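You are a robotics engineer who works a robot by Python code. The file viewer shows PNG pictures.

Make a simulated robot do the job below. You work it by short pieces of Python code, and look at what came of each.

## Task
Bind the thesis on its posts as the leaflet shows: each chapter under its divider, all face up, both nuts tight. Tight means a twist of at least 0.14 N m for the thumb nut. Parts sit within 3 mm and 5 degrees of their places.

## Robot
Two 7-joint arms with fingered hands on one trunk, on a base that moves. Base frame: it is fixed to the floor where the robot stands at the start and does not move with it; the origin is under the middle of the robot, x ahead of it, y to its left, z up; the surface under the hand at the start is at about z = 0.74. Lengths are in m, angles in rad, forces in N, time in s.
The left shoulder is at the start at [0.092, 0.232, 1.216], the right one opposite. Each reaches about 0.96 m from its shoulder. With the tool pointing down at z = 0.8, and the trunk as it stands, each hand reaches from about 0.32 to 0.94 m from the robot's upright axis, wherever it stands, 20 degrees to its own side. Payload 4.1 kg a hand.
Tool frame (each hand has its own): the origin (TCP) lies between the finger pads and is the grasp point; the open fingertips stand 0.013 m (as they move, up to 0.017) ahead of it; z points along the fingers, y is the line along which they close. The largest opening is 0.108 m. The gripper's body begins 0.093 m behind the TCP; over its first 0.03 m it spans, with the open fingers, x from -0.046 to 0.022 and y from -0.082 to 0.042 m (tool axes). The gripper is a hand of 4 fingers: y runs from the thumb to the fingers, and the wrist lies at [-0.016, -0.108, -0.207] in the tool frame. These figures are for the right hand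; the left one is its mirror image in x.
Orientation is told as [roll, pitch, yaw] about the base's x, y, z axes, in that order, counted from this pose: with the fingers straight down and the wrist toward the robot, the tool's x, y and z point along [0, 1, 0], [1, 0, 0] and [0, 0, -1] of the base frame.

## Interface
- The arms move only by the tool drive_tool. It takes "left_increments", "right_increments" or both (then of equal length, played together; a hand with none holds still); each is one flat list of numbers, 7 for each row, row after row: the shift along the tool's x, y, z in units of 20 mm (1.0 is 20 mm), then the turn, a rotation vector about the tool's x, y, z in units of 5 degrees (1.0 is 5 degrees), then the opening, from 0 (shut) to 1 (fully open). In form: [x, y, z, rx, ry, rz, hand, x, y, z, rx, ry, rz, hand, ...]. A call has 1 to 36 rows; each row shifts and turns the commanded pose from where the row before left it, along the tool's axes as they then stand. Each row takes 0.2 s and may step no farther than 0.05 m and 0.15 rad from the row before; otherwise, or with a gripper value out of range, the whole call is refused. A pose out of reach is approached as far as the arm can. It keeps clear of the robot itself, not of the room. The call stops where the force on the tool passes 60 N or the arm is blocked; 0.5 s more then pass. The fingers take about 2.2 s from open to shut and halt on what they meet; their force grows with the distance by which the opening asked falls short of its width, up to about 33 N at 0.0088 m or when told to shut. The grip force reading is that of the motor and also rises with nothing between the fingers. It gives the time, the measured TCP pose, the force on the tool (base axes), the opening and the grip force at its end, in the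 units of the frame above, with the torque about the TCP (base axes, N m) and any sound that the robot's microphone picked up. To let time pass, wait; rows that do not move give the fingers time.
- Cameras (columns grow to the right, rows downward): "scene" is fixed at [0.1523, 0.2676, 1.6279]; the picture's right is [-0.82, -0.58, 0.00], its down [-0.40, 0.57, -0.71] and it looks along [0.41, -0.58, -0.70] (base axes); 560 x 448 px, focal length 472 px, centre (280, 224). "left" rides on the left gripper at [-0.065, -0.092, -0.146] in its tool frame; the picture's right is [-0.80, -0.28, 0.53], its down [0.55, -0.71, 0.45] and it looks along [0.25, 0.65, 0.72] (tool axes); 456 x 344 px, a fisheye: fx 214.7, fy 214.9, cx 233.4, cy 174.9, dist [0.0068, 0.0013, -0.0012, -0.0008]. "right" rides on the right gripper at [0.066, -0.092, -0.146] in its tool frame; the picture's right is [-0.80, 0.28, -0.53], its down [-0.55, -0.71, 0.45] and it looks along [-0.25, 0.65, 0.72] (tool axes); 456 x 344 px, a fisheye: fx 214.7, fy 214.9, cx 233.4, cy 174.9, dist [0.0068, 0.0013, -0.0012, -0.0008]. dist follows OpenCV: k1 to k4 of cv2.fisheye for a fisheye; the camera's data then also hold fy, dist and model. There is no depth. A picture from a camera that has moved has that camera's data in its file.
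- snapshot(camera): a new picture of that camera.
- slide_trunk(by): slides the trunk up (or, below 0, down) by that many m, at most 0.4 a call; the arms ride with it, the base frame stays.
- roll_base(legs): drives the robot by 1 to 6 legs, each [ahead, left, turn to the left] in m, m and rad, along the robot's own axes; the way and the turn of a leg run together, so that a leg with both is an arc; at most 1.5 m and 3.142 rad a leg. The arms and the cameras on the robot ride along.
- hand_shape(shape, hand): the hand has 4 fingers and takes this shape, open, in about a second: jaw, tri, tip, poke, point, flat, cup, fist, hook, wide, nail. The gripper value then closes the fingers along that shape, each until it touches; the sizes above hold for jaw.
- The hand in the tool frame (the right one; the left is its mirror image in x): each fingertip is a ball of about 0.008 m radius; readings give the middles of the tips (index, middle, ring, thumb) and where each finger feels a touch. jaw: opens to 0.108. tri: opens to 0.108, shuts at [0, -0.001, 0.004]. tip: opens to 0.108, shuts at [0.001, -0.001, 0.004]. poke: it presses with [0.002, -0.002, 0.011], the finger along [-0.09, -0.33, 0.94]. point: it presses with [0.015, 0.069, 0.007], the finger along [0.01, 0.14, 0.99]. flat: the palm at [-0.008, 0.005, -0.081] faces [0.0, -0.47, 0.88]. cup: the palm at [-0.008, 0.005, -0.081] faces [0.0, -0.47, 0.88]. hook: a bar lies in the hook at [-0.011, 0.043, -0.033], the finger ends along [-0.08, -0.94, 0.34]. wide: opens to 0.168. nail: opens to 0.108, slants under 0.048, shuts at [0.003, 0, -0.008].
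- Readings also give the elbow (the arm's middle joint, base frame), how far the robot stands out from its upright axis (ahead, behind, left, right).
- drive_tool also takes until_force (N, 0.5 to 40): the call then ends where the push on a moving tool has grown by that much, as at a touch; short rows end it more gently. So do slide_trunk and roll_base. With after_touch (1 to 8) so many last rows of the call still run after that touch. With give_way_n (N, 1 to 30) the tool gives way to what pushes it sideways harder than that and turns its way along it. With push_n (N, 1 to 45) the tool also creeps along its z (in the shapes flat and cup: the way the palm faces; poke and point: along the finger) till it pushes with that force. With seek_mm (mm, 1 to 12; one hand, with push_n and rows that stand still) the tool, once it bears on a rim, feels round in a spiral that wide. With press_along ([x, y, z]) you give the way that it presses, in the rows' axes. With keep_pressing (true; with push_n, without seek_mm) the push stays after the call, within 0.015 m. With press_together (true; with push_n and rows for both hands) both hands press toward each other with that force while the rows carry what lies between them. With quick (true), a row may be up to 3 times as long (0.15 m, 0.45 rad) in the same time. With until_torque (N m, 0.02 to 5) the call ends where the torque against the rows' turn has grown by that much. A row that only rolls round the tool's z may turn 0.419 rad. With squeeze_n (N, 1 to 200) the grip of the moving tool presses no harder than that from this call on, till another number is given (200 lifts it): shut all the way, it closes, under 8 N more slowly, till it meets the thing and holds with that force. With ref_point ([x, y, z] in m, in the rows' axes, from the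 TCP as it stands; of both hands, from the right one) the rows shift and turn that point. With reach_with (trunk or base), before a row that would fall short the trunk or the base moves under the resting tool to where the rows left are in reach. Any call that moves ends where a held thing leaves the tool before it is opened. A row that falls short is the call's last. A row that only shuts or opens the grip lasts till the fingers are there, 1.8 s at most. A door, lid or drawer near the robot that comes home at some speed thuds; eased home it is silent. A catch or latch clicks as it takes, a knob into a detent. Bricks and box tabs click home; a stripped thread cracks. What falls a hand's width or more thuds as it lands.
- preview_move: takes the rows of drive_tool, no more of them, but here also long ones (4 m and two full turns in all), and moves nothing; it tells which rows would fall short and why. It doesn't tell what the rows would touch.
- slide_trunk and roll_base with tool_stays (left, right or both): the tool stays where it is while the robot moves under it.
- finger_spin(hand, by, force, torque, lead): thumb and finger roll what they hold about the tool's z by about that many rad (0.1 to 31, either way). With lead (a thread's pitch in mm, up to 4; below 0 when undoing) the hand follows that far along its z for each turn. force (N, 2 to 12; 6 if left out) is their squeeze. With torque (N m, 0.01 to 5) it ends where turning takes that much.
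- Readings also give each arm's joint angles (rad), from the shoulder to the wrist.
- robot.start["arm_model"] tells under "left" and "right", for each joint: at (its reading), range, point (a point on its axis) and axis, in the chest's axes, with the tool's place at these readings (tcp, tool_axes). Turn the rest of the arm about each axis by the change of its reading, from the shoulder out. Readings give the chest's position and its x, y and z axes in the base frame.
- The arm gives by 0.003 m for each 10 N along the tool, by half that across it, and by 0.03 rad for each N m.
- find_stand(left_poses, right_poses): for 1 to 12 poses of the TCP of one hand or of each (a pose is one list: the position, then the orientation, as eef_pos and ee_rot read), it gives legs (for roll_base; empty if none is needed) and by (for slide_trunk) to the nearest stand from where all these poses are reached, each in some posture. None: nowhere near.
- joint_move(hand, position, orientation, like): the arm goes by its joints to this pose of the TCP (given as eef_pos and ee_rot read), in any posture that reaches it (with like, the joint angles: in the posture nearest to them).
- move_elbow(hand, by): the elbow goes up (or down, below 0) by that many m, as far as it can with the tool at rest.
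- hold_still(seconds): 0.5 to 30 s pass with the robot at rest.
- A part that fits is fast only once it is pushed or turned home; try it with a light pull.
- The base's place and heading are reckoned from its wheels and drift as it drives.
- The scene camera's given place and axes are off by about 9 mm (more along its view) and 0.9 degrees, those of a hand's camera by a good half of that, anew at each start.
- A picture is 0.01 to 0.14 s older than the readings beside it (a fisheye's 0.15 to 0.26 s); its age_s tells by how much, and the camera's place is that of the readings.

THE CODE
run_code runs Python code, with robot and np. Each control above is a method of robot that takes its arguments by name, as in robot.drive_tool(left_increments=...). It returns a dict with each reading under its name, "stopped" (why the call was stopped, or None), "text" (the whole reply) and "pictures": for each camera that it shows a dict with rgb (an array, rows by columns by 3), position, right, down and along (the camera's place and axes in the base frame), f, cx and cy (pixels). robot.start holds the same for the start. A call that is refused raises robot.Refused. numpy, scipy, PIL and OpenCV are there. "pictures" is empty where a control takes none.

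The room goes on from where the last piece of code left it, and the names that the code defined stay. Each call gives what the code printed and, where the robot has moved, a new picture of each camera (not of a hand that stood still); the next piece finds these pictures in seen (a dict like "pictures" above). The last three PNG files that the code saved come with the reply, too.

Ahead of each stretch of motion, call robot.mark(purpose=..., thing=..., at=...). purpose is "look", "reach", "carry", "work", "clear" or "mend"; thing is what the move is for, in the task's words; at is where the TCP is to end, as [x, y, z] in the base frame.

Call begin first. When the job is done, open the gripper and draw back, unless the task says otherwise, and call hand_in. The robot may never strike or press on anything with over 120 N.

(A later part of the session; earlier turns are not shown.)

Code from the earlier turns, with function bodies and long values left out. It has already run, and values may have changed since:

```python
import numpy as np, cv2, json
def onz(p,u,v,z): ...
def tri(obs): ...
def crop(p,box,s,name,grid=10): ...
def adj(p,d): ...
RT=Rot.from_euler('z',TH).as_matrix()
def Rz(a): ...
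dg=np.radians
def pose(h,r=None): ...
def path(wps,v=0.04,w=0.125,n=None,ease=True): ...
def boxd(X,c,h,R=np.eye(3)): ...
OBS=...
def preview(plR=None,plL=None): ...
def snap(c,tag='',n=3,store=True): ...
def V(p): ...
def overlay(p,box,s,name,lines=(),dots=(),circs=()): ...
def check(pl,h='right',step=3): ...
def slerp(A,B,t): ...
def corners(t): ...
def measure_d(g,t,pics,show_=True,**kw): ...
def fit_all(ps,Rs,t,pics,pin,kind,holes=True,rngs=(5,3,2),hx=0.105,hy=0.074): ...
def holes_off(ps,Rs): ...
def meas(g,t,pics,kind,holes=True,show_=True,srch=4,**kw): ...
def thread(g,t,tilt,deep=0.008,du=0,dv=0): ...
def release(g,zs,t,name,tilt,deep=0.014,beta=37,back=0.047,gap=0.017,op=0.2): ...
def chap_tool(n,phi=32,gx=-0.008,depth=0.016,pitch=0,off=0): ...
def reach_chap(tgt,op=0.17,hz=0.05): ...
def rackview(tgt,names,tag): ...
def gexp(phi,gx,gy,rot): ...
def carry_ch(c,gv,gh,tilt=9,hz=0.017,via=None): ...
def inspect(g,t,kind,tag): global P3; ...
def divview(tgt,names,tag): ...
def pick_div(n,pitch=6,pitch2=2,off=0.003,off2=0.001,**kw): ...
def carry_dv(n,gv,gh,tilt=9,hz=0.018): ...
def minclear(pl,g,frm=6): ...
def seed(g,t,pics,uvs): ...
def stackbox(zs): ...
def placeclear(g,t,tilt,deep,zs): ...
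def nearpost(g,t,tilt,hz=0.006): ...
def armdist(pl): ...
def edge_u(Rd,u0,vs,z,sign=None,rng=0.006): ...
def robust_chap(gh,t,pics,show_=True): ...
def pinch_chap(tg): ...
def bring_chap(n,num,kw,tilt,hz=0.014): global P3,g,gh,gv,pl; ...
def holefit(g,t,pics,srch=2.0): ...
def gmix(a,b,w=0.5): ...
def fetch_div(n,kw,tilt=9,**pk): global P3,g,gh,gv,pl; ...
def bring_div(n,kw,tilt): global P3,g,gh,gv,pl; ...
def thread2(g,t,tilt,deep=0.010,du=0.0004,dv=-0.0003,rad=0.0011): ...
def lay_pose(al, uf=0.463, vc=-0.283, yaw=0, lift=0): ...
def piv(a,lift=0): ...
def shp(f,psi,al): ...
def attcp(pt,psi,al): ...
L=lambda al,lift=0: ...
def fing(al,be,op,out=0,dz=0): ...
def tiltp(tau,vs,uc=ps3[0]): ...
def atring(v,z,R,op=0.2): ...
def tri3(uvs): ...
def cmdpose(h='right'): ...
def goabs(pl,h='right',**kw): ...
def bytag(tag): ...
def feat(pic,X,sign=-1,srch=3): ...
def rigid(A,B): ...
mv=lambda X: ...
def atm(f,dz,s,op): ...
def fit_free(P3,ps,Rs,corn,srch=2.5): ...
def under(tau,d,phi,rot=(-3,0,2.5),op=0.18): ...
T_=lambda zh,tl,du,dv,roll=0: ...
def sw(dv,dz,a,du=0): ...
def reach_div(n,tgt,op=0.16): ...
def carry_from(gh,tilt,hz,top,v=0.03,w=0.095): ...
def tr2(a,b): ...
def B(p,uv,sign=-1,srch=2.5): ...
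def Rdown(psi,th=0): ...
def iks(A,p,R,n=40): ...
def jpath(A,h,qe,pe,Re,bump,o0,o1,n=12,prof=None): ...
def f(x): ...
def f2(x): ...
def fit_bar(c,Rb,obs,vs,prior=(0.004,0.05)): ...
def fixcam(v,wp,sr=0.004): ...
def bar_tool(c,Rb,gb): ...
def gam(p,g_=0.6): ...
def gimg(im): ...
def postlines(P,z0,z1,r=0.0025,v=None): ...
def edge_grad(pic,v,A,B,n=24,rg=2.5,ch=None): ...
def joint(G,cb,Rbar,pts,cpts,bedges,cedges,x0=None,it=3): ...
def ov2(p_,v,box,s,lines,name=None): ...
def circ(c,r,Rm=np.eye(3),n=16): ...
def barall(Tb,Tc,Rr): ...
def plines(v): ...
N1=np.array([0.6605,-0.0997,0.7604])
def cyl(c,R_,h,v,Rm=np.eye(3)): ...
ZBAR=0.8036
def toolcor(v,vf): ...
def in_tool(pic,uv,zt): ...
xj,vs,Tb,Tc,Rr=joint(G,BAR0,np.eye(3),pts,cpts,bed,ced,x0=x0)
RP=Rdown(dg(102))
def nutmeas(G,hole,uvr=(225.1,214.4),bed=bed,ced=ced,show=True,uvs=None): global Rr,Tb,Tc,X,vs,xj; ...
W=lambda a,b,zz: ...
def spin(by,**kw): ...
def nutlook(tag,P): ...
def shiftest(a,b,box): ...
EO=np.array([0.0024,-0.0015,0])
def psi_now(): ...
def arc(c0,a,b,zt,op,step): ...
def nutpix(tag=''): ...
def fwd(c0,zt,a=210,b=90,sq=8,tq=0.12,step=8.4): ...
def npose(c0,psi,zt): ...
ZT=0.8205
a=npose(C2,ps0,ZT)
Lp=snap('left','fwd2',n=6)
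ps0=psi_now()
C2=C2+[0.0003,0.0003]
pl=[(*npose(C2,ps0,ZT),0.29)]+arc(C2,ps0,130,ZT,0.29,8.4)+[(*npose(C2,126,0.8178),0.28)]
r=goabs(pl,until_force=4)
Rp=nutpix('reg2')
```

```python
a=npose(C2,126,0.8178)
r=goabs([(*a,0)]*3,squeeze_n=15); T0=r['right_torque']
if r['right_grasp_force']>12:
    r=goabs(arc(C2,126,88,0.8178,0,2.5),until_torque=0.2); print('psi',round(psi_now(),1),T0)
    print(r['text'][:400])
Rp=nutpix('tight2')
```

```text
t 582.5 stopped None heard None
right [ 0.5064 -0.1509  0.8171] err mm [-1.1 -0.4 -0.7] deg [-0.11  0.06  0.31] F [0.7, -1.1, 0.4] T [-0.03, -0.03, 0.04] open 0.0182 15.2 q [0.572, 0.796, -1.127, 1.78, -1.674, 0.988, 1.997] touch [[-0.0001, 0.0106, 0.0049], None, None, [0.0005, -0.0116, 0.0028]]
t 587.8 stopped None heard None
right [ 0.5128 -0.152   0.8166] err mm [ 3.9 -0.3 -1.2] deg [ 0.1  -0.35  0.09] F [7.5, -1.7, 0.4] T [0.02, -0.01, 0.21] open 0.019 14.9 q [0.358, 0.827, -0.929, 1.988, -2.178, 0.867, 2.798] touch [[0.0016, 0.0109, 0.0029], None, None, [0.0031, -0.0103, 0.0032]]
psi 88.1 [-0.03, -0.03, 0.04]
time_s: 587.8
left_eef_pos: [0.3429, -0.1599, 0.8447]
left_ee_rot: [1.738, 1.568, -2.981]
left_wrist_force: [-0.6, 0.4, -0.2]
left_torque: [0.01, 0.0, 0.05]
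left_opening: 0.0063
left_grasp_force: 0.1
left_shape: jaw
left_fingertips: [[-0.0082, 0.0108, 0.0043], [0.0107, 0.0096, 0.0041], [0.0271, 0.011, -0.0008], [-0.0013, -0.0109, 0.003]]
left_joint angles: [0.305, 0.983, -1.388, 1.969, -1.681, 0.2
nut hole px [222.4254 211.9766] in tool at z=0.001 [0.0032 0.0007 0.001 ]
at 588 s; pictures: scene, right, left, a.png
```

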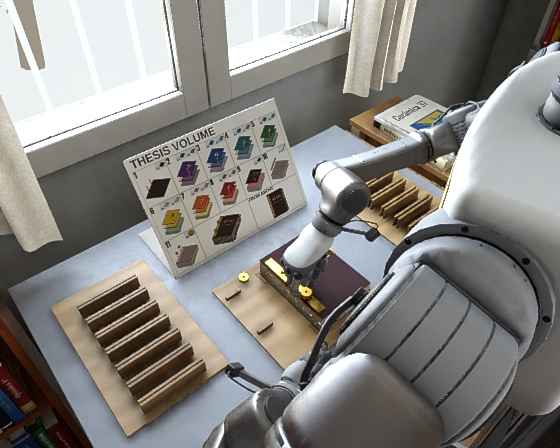

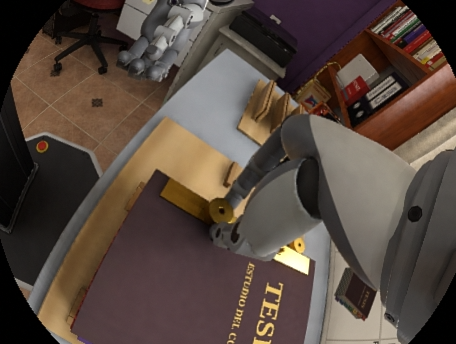

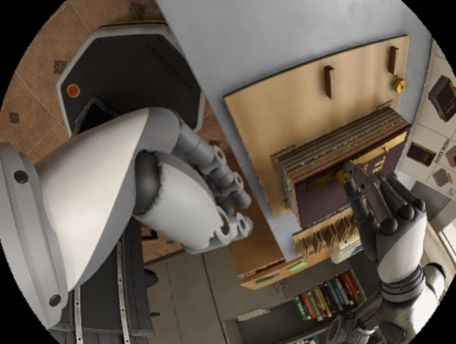

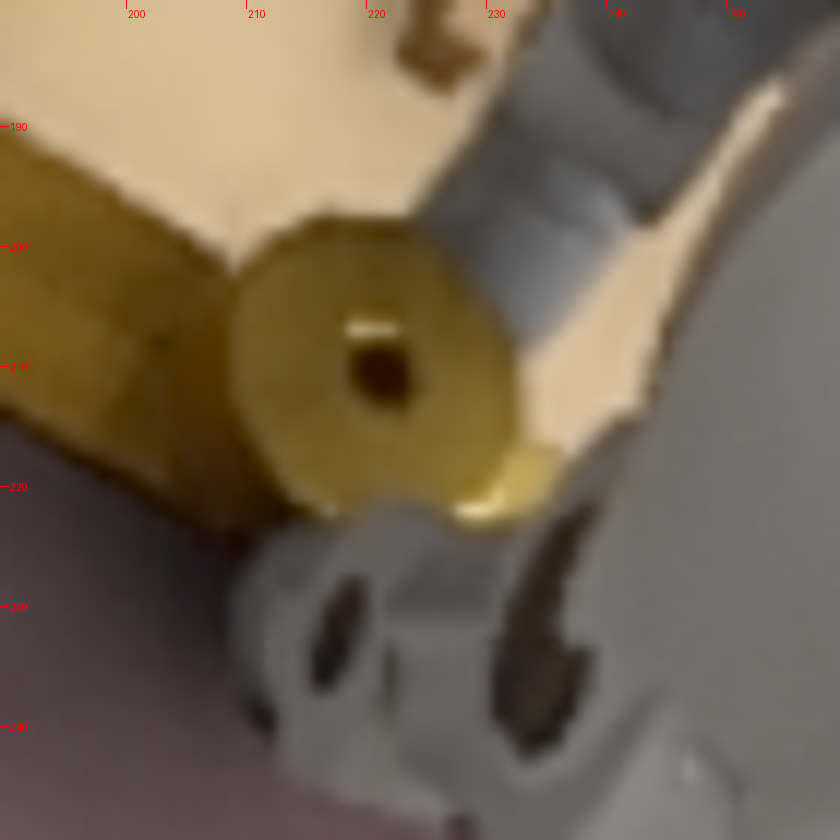

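```python
robot.mark(purpose='clear',thing='near thumb nut',at=list(RT@np.array([0.509,-0.15,0.845])))
p0,R0=cmdpose('right')
r=goabs([(p0,R0,0.34),(p0+[0,0,0.008],R0,0.36),(p0+[0.001,0,0.022],R0,0.38)])
RN1=Rdown(dg(150)); pN1=N1+[0,0,0.0015]
p0,R0=cmdpose('right')
w=[(p0,R0,0.38),(np.array([0.545,-0.135,0.852]),slerp(R0,RN1,0.3),0.38),(np.array([0.62,-0.105,0.848]),slerp(R0,RN1,0.85),0.38),(pN1+[-0.003,0,0.055],RN1,0.38),(pN1+[0,0,0.028],RN1,0.38)]
pl=path(w,v=0.028,w=0.125); print(len(pl)); check(pl,step=2); rr=preview(pl)
if 'every row' in rr['text']:
    robot.mark(purpose='reach',thing='far thumb nut',at=list(RT@pN1))
    r=goabs(pl); print(r['right_fingertips'])
    G={c:snap(c,'hn1',n=6) for c in('right','left','scene')}
    p,R=pose('right'); tp=[(p+R@np.array(r['right_fingertips'][i]),0.0075) for i in(0,3)]
    overlay(gam(G['right'],0.8),(120,100,300,290),7,'a.png',circs=tp,lines=circ(N1,0.012),dots=[N1]); ov2(gam(G['left']),V(G['left']),(315,150,370,200),18,cyl(np.array([0.5043,-0.1503,0.8171]),0.012,0.0135,V(G['left'])),'b.png'); crop(gam(G['scene']),(280,268,330,318),16,'c.png')
```

```text
t 591.9 stopped None heard None
right [ 0.5092 -0.1506  0.8399] err mm [-1.4 -0.  -0.2] deg [-0.01 -0.34 -0.31] F [-0.8, 0.5, 0.1] T [-0.01, -0.01, 0.01] open 0.0426 0.1 q [0.307, 0.794, -0.819, 2.042, -2.182, 0.979, 2.784] touch None
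12
0 [ 0.5156 -0.1485  0.8425] [ 0.33  0.79 -0.82  2.   -2.11  0.98  2.7 ] 0.0 [(0.058, 'pipI', 'posts'), (0.062, 'pipR', 'posts')]
2 [ 0.5387 -0.1378  0.8515] [ 0.45  0.78 -0.87  1.87 -1.89  1.02  2.41] 0.0 [(0.069, 'pipI', 'posts'), (0.075, 'pipI', 'stack')]
4 [ 0.566  -0.125   0.8517] [ 0.57  0.73 -0.93  1.7  -1.7   1.1   2.09] 0.0 [(0.074, 'pipI', 'posts'), (0.078, 'pipI', 'stack')]
6 [ 0.5951 -0.1121  0.8501] [ 0.68  0.66 -0.99  1.51 -1.56  1.22  1.79] 0.0 [(0.076, 'pipI', 'posts'), (0.08, 'pipI', 'stack')]
8 [ 0.6359 -0.1023  0.8409] [ 0.8   0.57 -1.05  1.25 -1.47  1.35  1.47] 0.0 [(0.072, 'pipI', 'posts'), (0.073, 'pipI', 'stack')]
10 [ 0.66   -0.0997  0.8008] [ 0.83  0.49 -1.1   1.02 -1.44  1.38  1.25] 0.0 [(0.042, 'fore3', 'leaf'), (0.046, 'pipI', 'stack')]
11 [ 0.6605 -0.0997  0.7899] [ 0.83  0.47 -1.11  0.99 -1.43  1.36  1.23] 0.0 [(0.037, 'fore3', 'leaf'), (0.041, 'pipI', 'stack')]
every row is in reach
right fingertips at the last pose, as now bent (base frame): [[0.595, -0.243, 0.786], [0.625, -0.259, 0.841], [0.64, -0.249, 0.85], [0.636, -0.281, 0.787]]
t 594.7 stopped None heard None
right [ 0.6595 -0.0991  0.7905] err mm [-1.   0.6  0.6] deg [-0.1   0.06 -0.2 ] F [0.6, -0.1, 0.6] T [0.03, 0.02, 0.01] open 0.0426 0.1 q [0.798, 0.463, -1.031, 1.016, -1.506, 1.403, 1.255] touch None
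[[-0.0004, 0.0283, 0.0035], [-0.0099, -0.0043, -0.0508], [-0.0266, -0.0077, -0.0599], [-0.0014, -0.0283, 0.0029]]
at 595 s; pictures: scene, right, left, a.png, b.png, c.png
```

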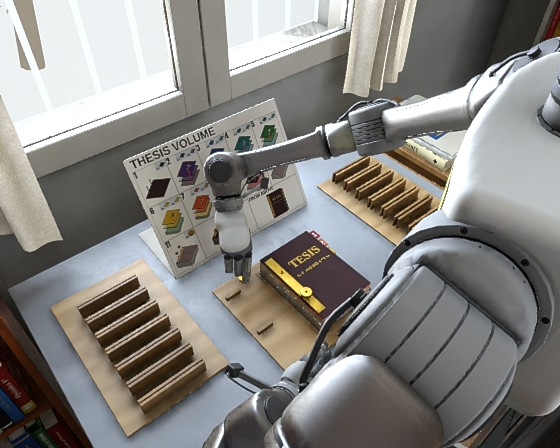

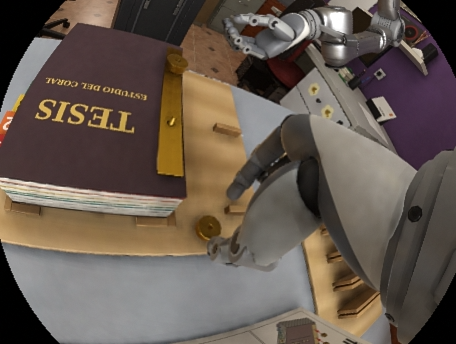

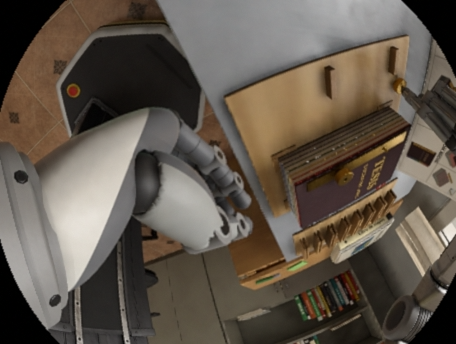

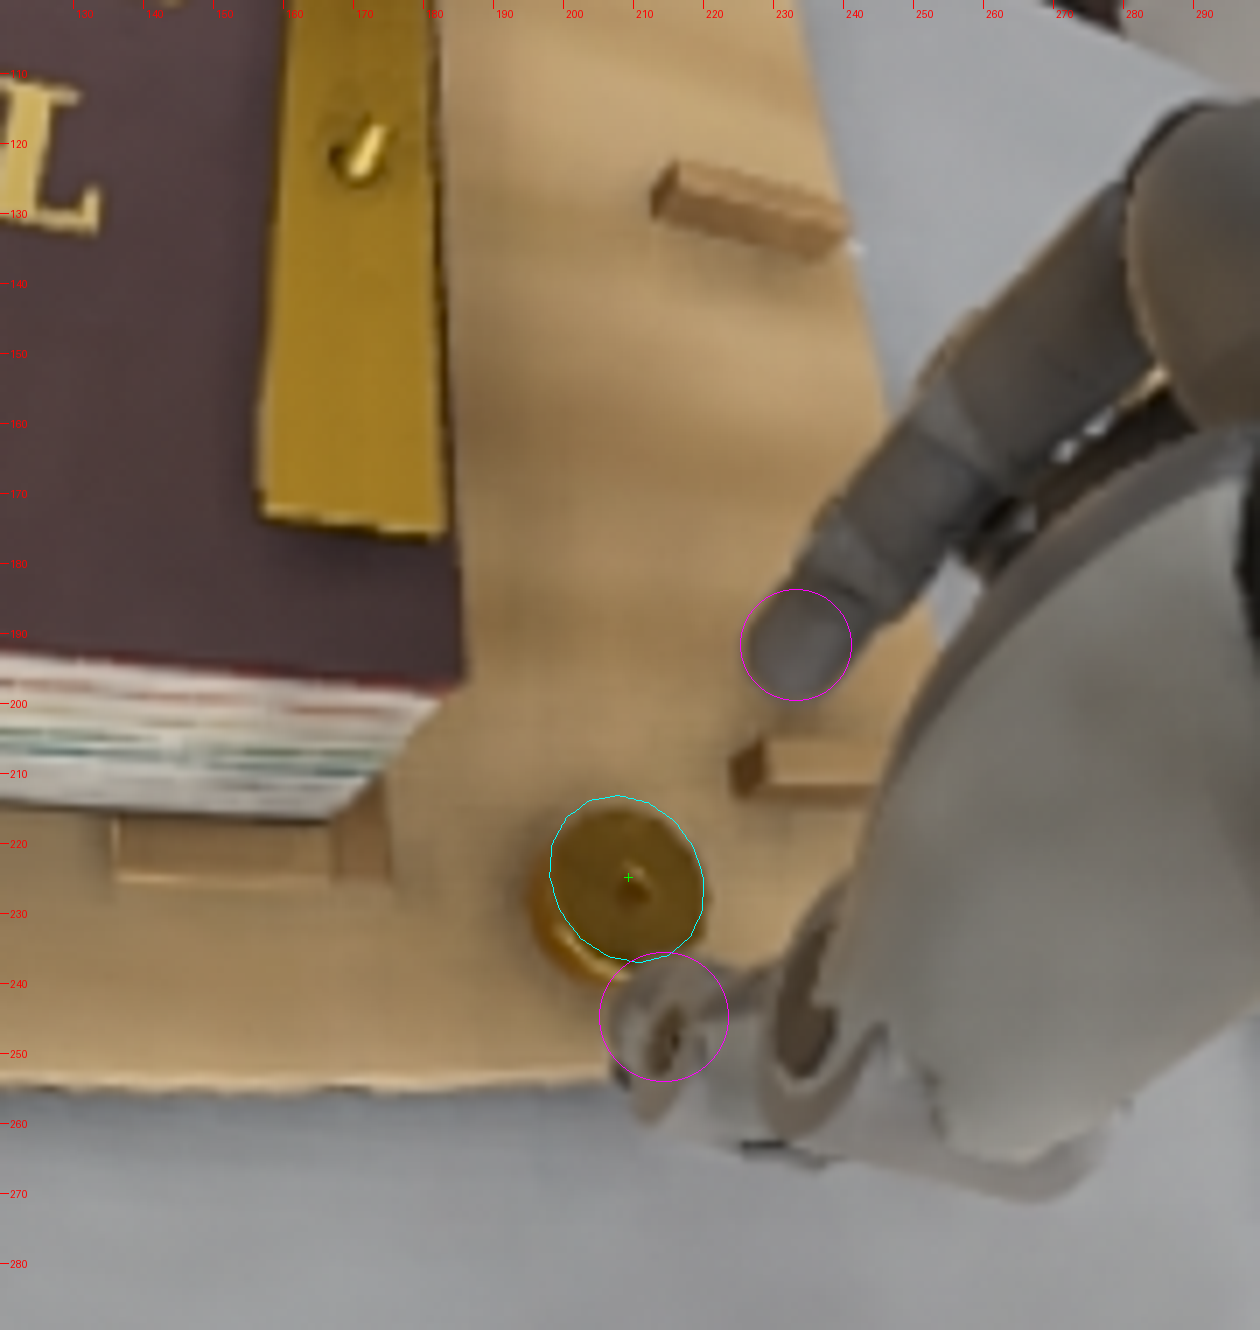

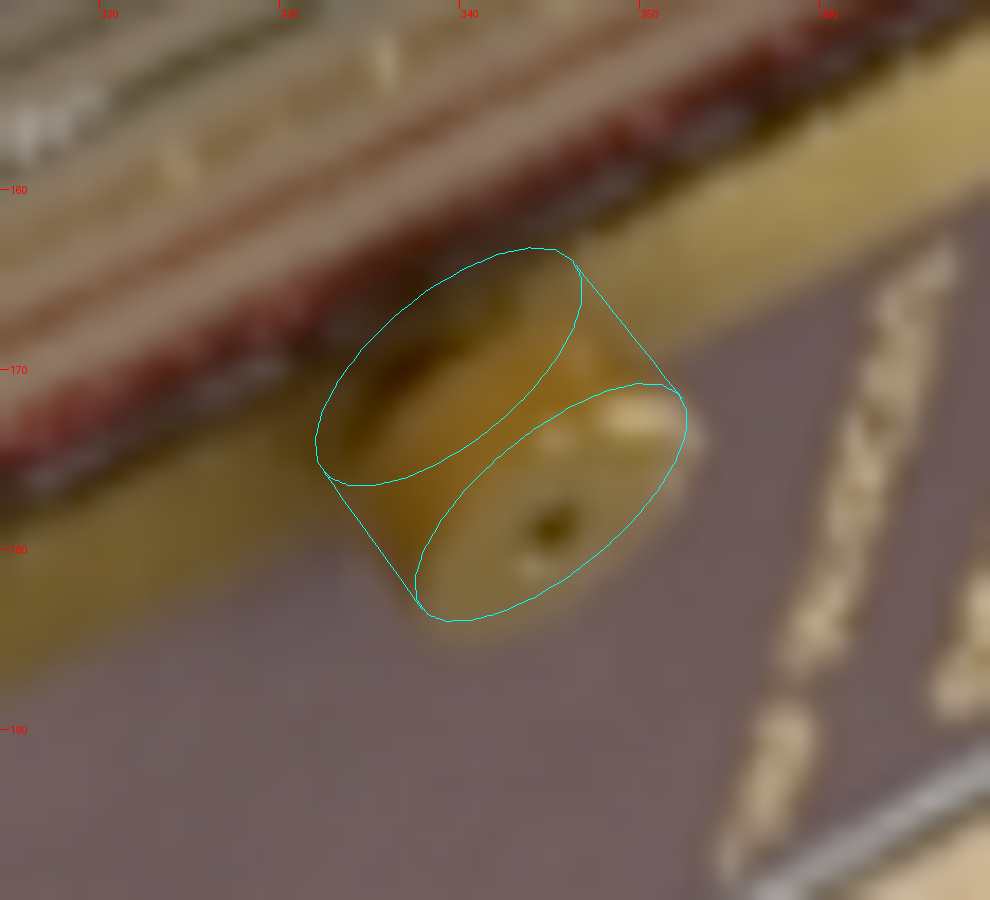

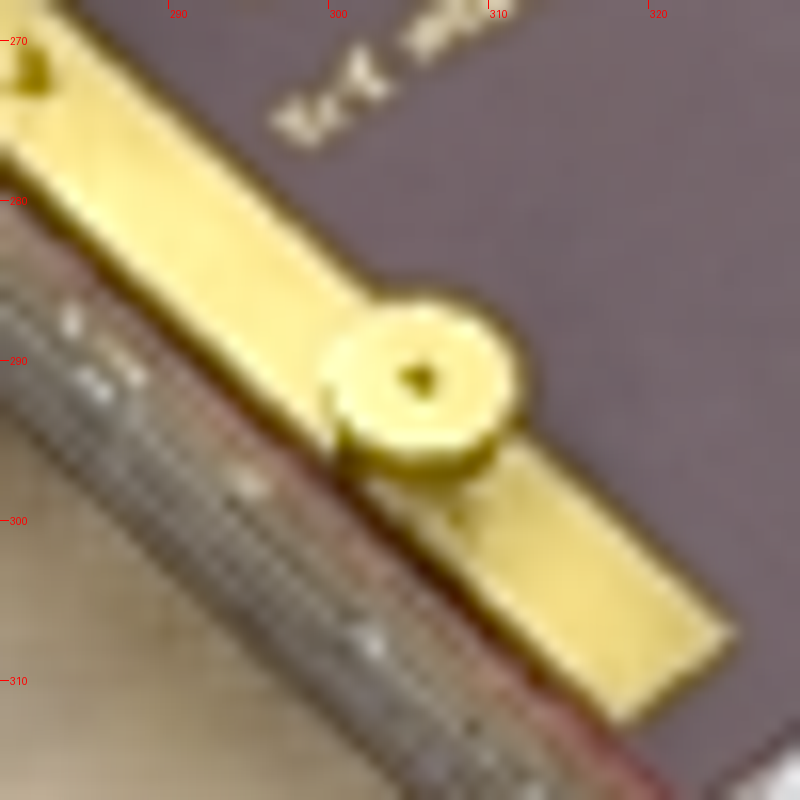

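```python
crop(gam(G['right'],0.6),(155,42,200,87),20,'a.png',grid=5); crop(G['right'],(0,170,200,240),7,'b.png'); crop(gam(G['right'],0.6),(187,203,232,248),20,'c.png',grid=5)
v=V(G['right']); print(onz(v,209.8,226.4,N1[2]))
wp=[(np.array([0.6343,-0.1403,ZBAR]),(183.0,174.3)),(np.array([0.6343,-0.1603,ZBAR]),(156.3,171.8)),(np.array([0.6495,-0.1385,0.8006]),(186,196.3)),(N1,(209.8,226.4)),(np.array([0.5843,-0.1503,ZBAR]),(170.3,122.7))]
vf=fixcam(v,wp,sr=0.002); print(onz(vf,209.8,226.4,N1[2]),toolcor(v,vf))
```

```text
[ 0.662  -0.0994  0.7604]
cam shift [-1.6  2.2 -3.3] [-1.3  0.6 -1.7] [ 0.2  1.2  0.9  0.2 -0.8 -0.1 -0.5 -0.5  0.2 -1.2]
[ 0.661  -0.0992  0.7604] (array([-0.0019,  0.002 , -0.0033]), array([-0.0624,  0.1135, -0.0141]))
at 595 s; pictures: a.png, b.png, c.png
```

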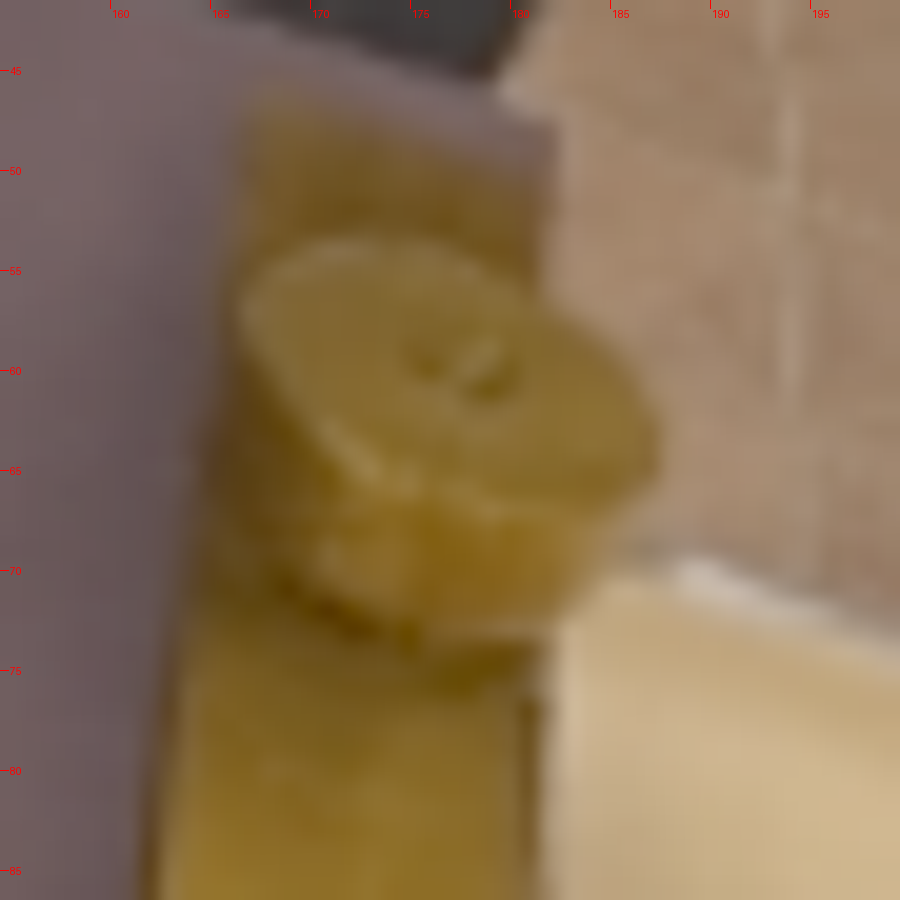

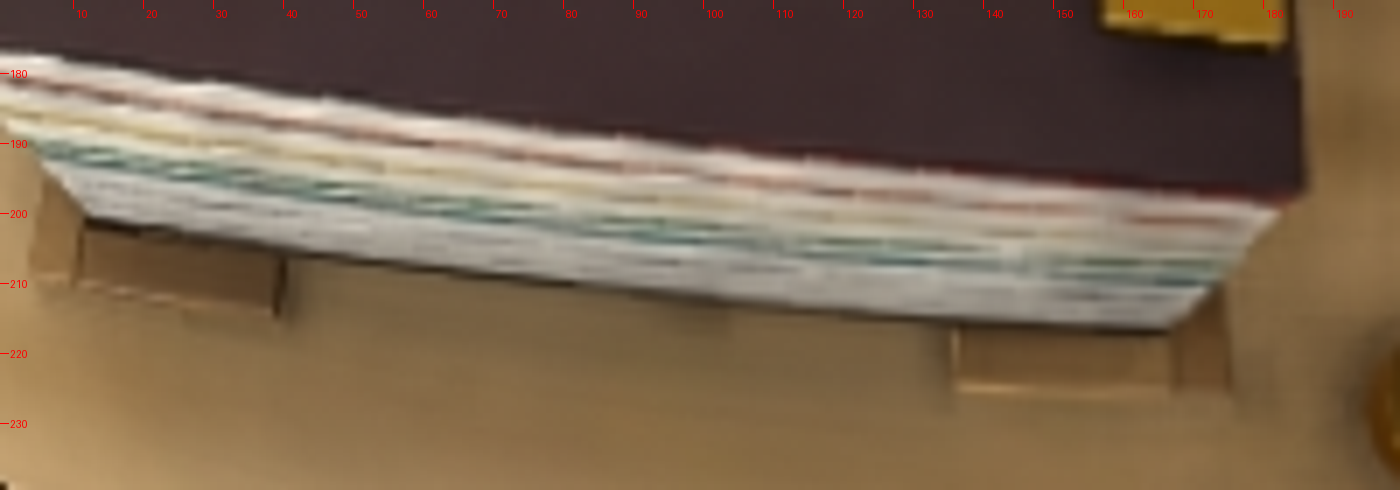

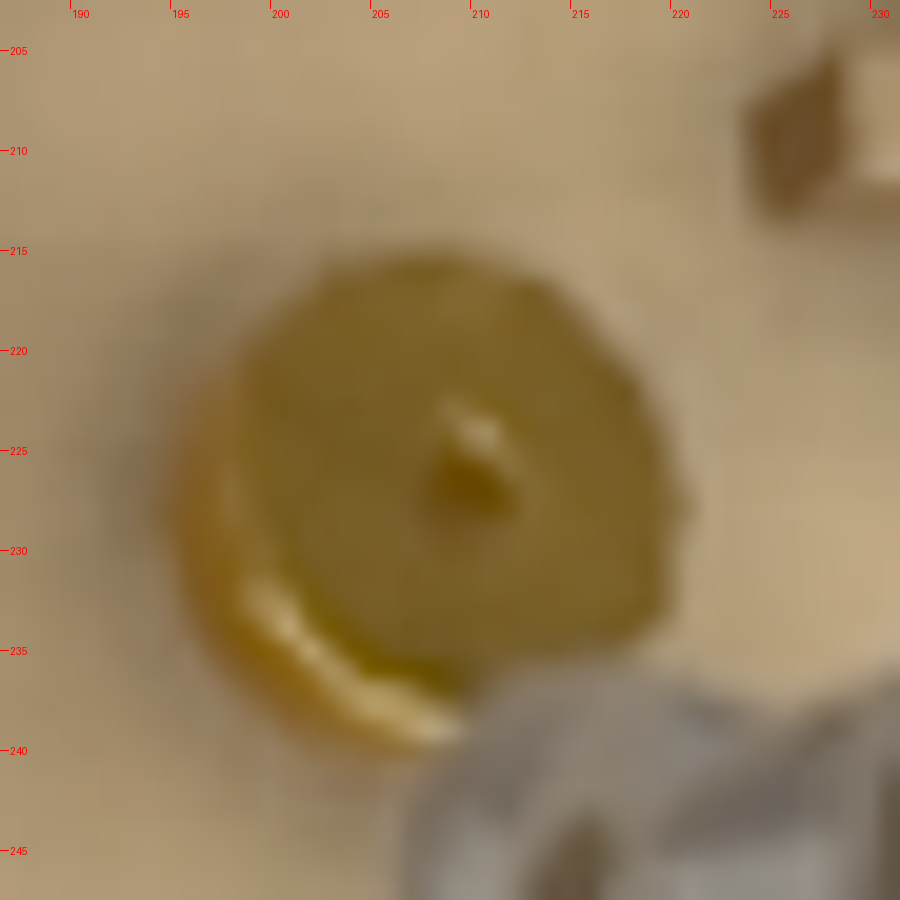

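```python
pc=np.array([0.6625,-0.1003,0.7622])
r=goabs(path([(*cmdpose('right'),0.38),(pc+[0,0,0.012],RN1,0.35),(pc,RN1,0.32)],v=0.01),until_force=2)
Rp=nutpix('dn1')
```

```text
t 596.5 stopped None heard None
right [ 0.6615 -0.1004  0.7623] err mm [-1.  -0.1  0.1] deg [-0.03 -0.05 -0.2 ] F [-0.4, 0.4, 0.3] T [0.01, 0.0, 0.02] open 0.0354 0.0 q [0.784, 0.426, -1.044, 0.922, -1.511, 1.377, 1.185] touch None
nut hole px [226.1806 217.3022] in tool at z=0.001 [-0.0016 -0.0009  0.001 ]
at 596 s; pictures: scene, right, a.png
```

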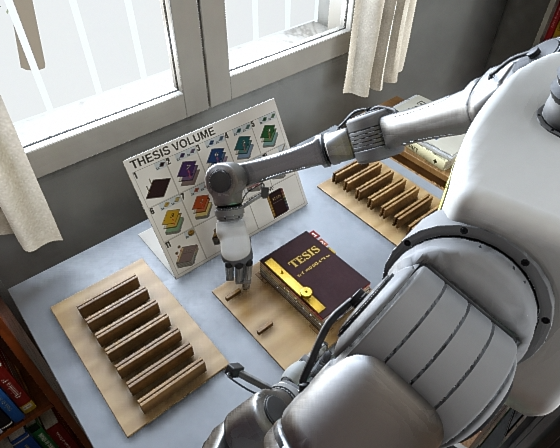

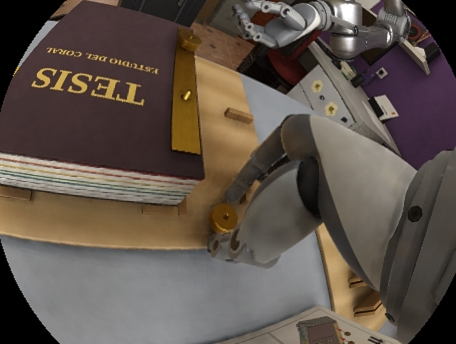

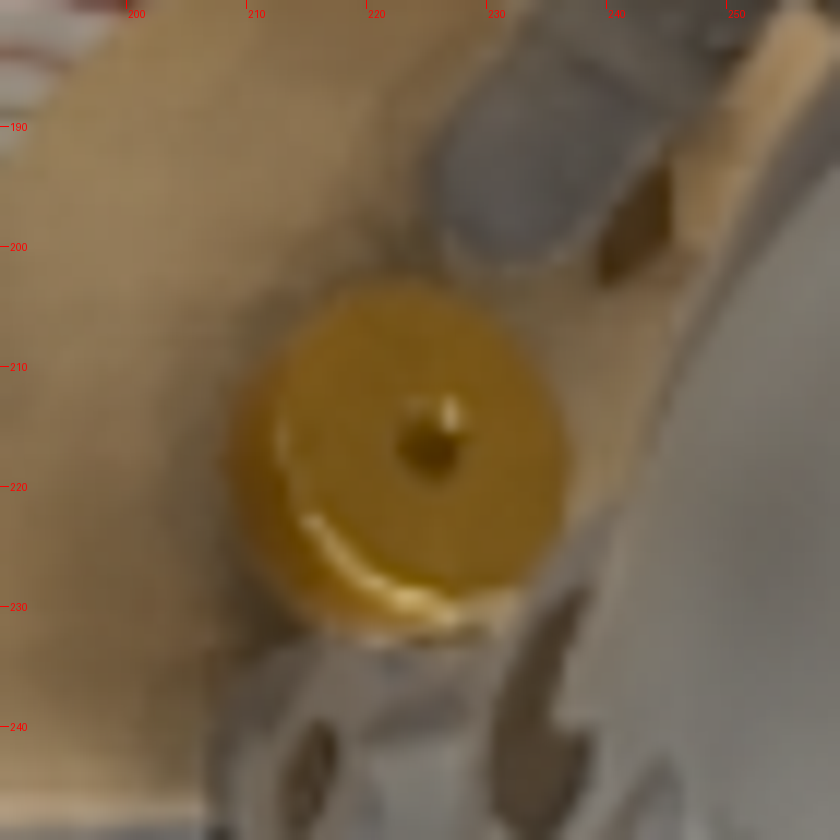

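```python
X,e=tri([(V(G['right']),209.8,226.2),(V(Rp),225.2,216.2)]); p,R=pose('right'); print(X,e,R.T@(X-p))
Rq=snap('right','dn1b',n=10); crop(gam(Rq,0.55),(168,18,213,63),20,'b.png',grid=5)
pc2=pc+RN1@np.array([-0.0004,-0.0005,0])+[0,0,-0.0006]
r=goabs([(pc2,RN1,0)]*3,squeeze_n=10); print(r['right_fingertips'])
Rp=nutpix('gn1')
```

```text
[ 0.661  -0.098   0.7579] [array([-0. , -0.1]), array([0. , 0.1])] [-0.0019  0.0016  0.0044]
t 598.6 stopped None heard None
right [ 0.6633 -0.1003  0.762 ] err mm [ 0.2 -0.1  0.4] deg [-0.03 -0.05 -0.2 ] F [0.8, 1.1, -0.1] T [-0.01, 0.04, 0.0] open 0.0198 10.2 q [0.787, 0.422, -1.044, 0.911, -1.511, 1.379, 1.178] touch [[0.0007, 0.0128, 0.0046], None, None, [0.0005, -0.0107, 0.0035]]
[[0.001, 0.0171, 0.0037], [-0.0091, -0.0041, -0.061], [-0.027, -0.0062, -0.0704], [-0.0006, -0.017, 0.0025]]
nut hole px [226.2308 214.796 ] in tool at z=0.001 [-0.0001  0.0006  0.001 ]
at 599 s; pictures: scene, right, b.png, a.png
```

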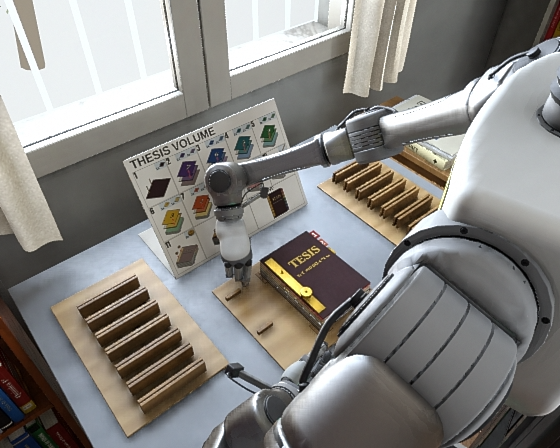

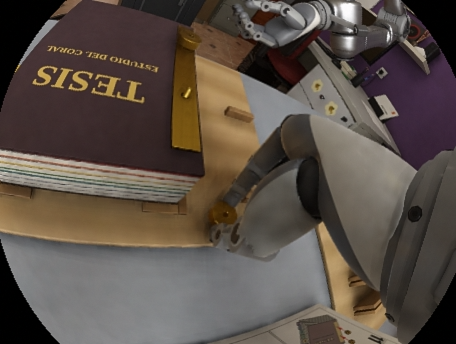

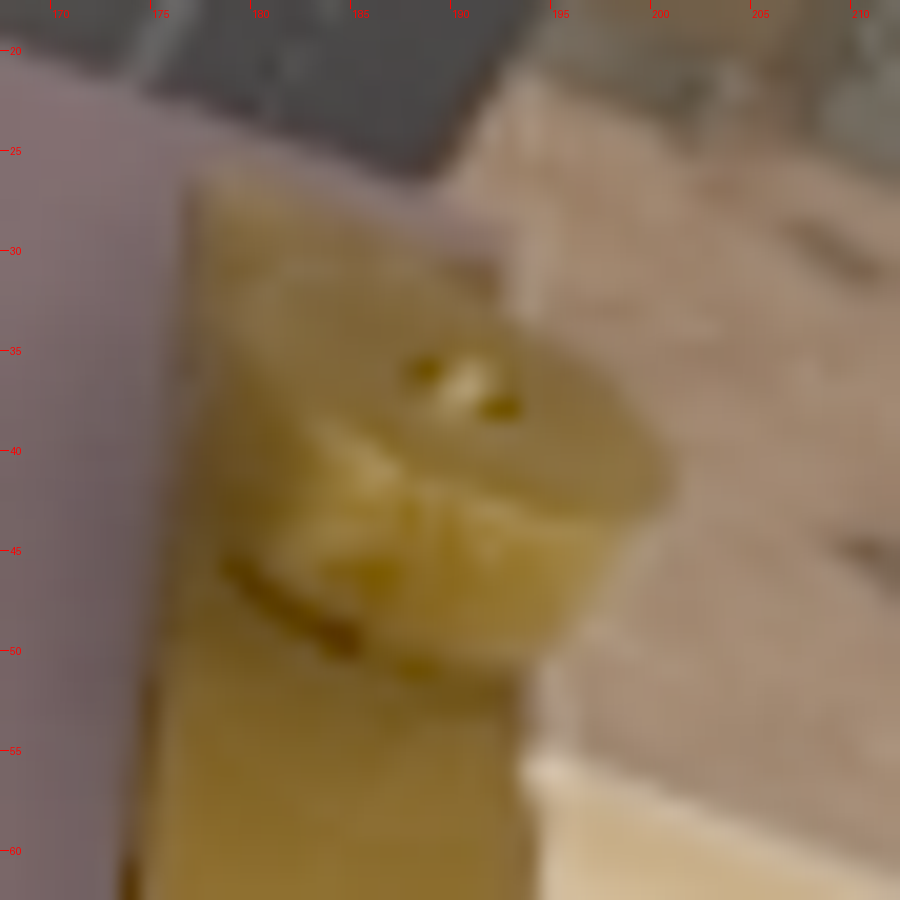

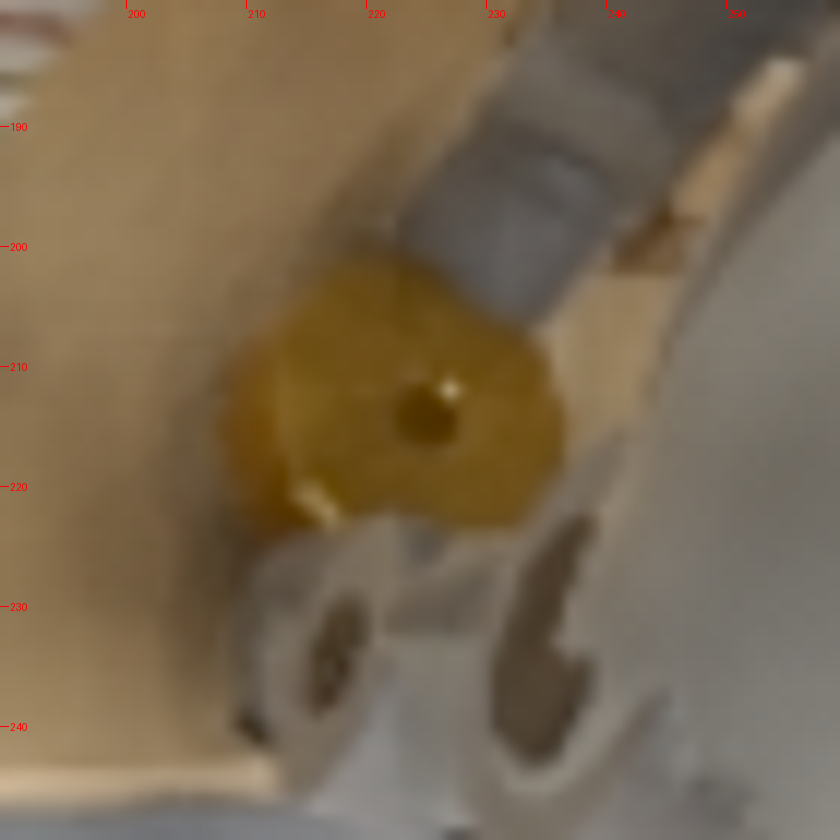

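```python
tH=np.array([0.588,-0.1511,0.8295])
p0,R0=cmdpose('right')
w=[(p0,R0,0),(p0+[0.001,0,0.035],R0,0),(p0+[-0.005,-0.003,0.072],slerp(R0,RP,0.15),0),(np.array([0.622,-0.127,0.852]),slerp(R0,RP,0.65),0),(tH+[0.003,0.002,0.013],RP,0),(tH,RP,0)]
pl=path(w,v=0.022,w=0.125); print(len(pl)); check(pl,step=2); rr=preview(pl)
print([round(float(boxd(x[0]-[0,0,0.015],*OBS['stack'])-0.012),3) for x in pl])
if 'every row' in rr['text']:
    robot.mark(purpose='carry',thing='far thumb nut',at=list(RT@(tH-[0,0,0.008])))
    r=goabs(pl); print(r['right_fingertips'])
    G={c:snap(c,'hovn1',n=8) for c in('right','left','scene')}
    p,R=pose('right'); c=p+np.array([-0.004,0.001,-0.002])
    LN=barall(Tb,Tc,Rr)
    ov2(gam(G['right'],0.7),adj(V(G['right']),xj[6:12]),(90,110,300,320),6,LN,'a.png'); ov2(gam(G['left']),V(G['left']),(360,120,420,180),16,cyl(c,0.012,0.0095,V(G['left'])),'b.png'); ov2(gam(G['scene']),V(G['scene']),(252,240,312,300),14,cyl(c,0.012,0.0095,V(G['scene']))+LN,'c.png')
```

```text
12
0 [ 0.6629 -0.1008  0.769 ] [ 0.8   0.43 -1.05  0.92 -1.49  1.38  1.18] 0.0 [(0.027, 'fore3', 'leaf'), (0.038, 'knI', 'stack')]
2 [ 0.6628 -0.1011  0.8064] [ 0.83  0.49 -1.06  1.04 -1.46  1.39  1.27] 0.0 [(0.042, 'fore3', 'leaf'), (0.048, 'pipI', 'stack')]
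4 [ 0.6522 -0.1068  0.8393] [ 0.8   0.6  -1.04  1.25 -1.44  1.29  1.53] 0.0 [(0.072, 'fore3', 'leaf'), (0.072, 'pipI', 'stack')]
6 [ 0.6319 -0.1202  0.8508] [ 0.73  0.71 -1.03  1.45 -1.48  1.13  1.81] 0.0 [(0.076, 'pipI', 'posts'), (0.078, 'pipI', 'stack')]
8 [ 0.6105 -0.1352  0.8509] [ 0.66  0.8  -1.03  1.62 -1.58  0.97  2.09] 0.0 [(0.069, 'pipI', 'posts'), (0.074, 'pipI', 'stack')]
10 [ 0.5895 -0.1501  0.8376] [ 0.59  0.85 -1.03  1.73 -1.7   0.85  2.3 ] 0.0 [(0.051, 'pipI', 'posts'), (0.058, 'pipI', 'stack')]
11 [ 0.588  -0.1511  0.8295] [ 0.58  0.85 -1.04  1.71 -1.71  0.84  2.29] 0.0 [(0.044, 'pipI', 'posts'), (0.05, 'pipI', 'stack')]
every row is in reach
right fingertips at the last pose, as now bent (base frame): [[0.53, -0.278, 0.825], [0.539, -0.299, 0.89], [0.557, -0.302, 0.899], [0.529, -0.312, 0.826]]
[0.028, 0.028, 0.028, 0.026, 0.026, 0.026, 0.025, 0.023, 0.021, 0.017, 0.007, -0.001]
t 601.5 stopped None heard None
right [ 0.5859 -0.1515  0.8296] err mm [-2.1 -0.4  0.1] deg [-0.05  0.22  0.02] F [-0.9, -0.3, -0.8] T [0.05, -0.01, -0.03] open 0.0198 9.9 q [0.489, 0.798, -0.899, 1.73, -1.778, 0.955, 2.283] touch [[0.0008, 0.012, 0.0044], None, None, [-0.0001, -0.0112, 0.0027]]
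[[0.001, 0.0171, 0.0037], [-0.0092, -0.0032, -0.0633], [-0.0266, -0.0039, -0.0709], [-0.0006, -0.017, 0.0025]]
at 601 s; pictures: scene, right, left, a.png, b.png, c.png
```

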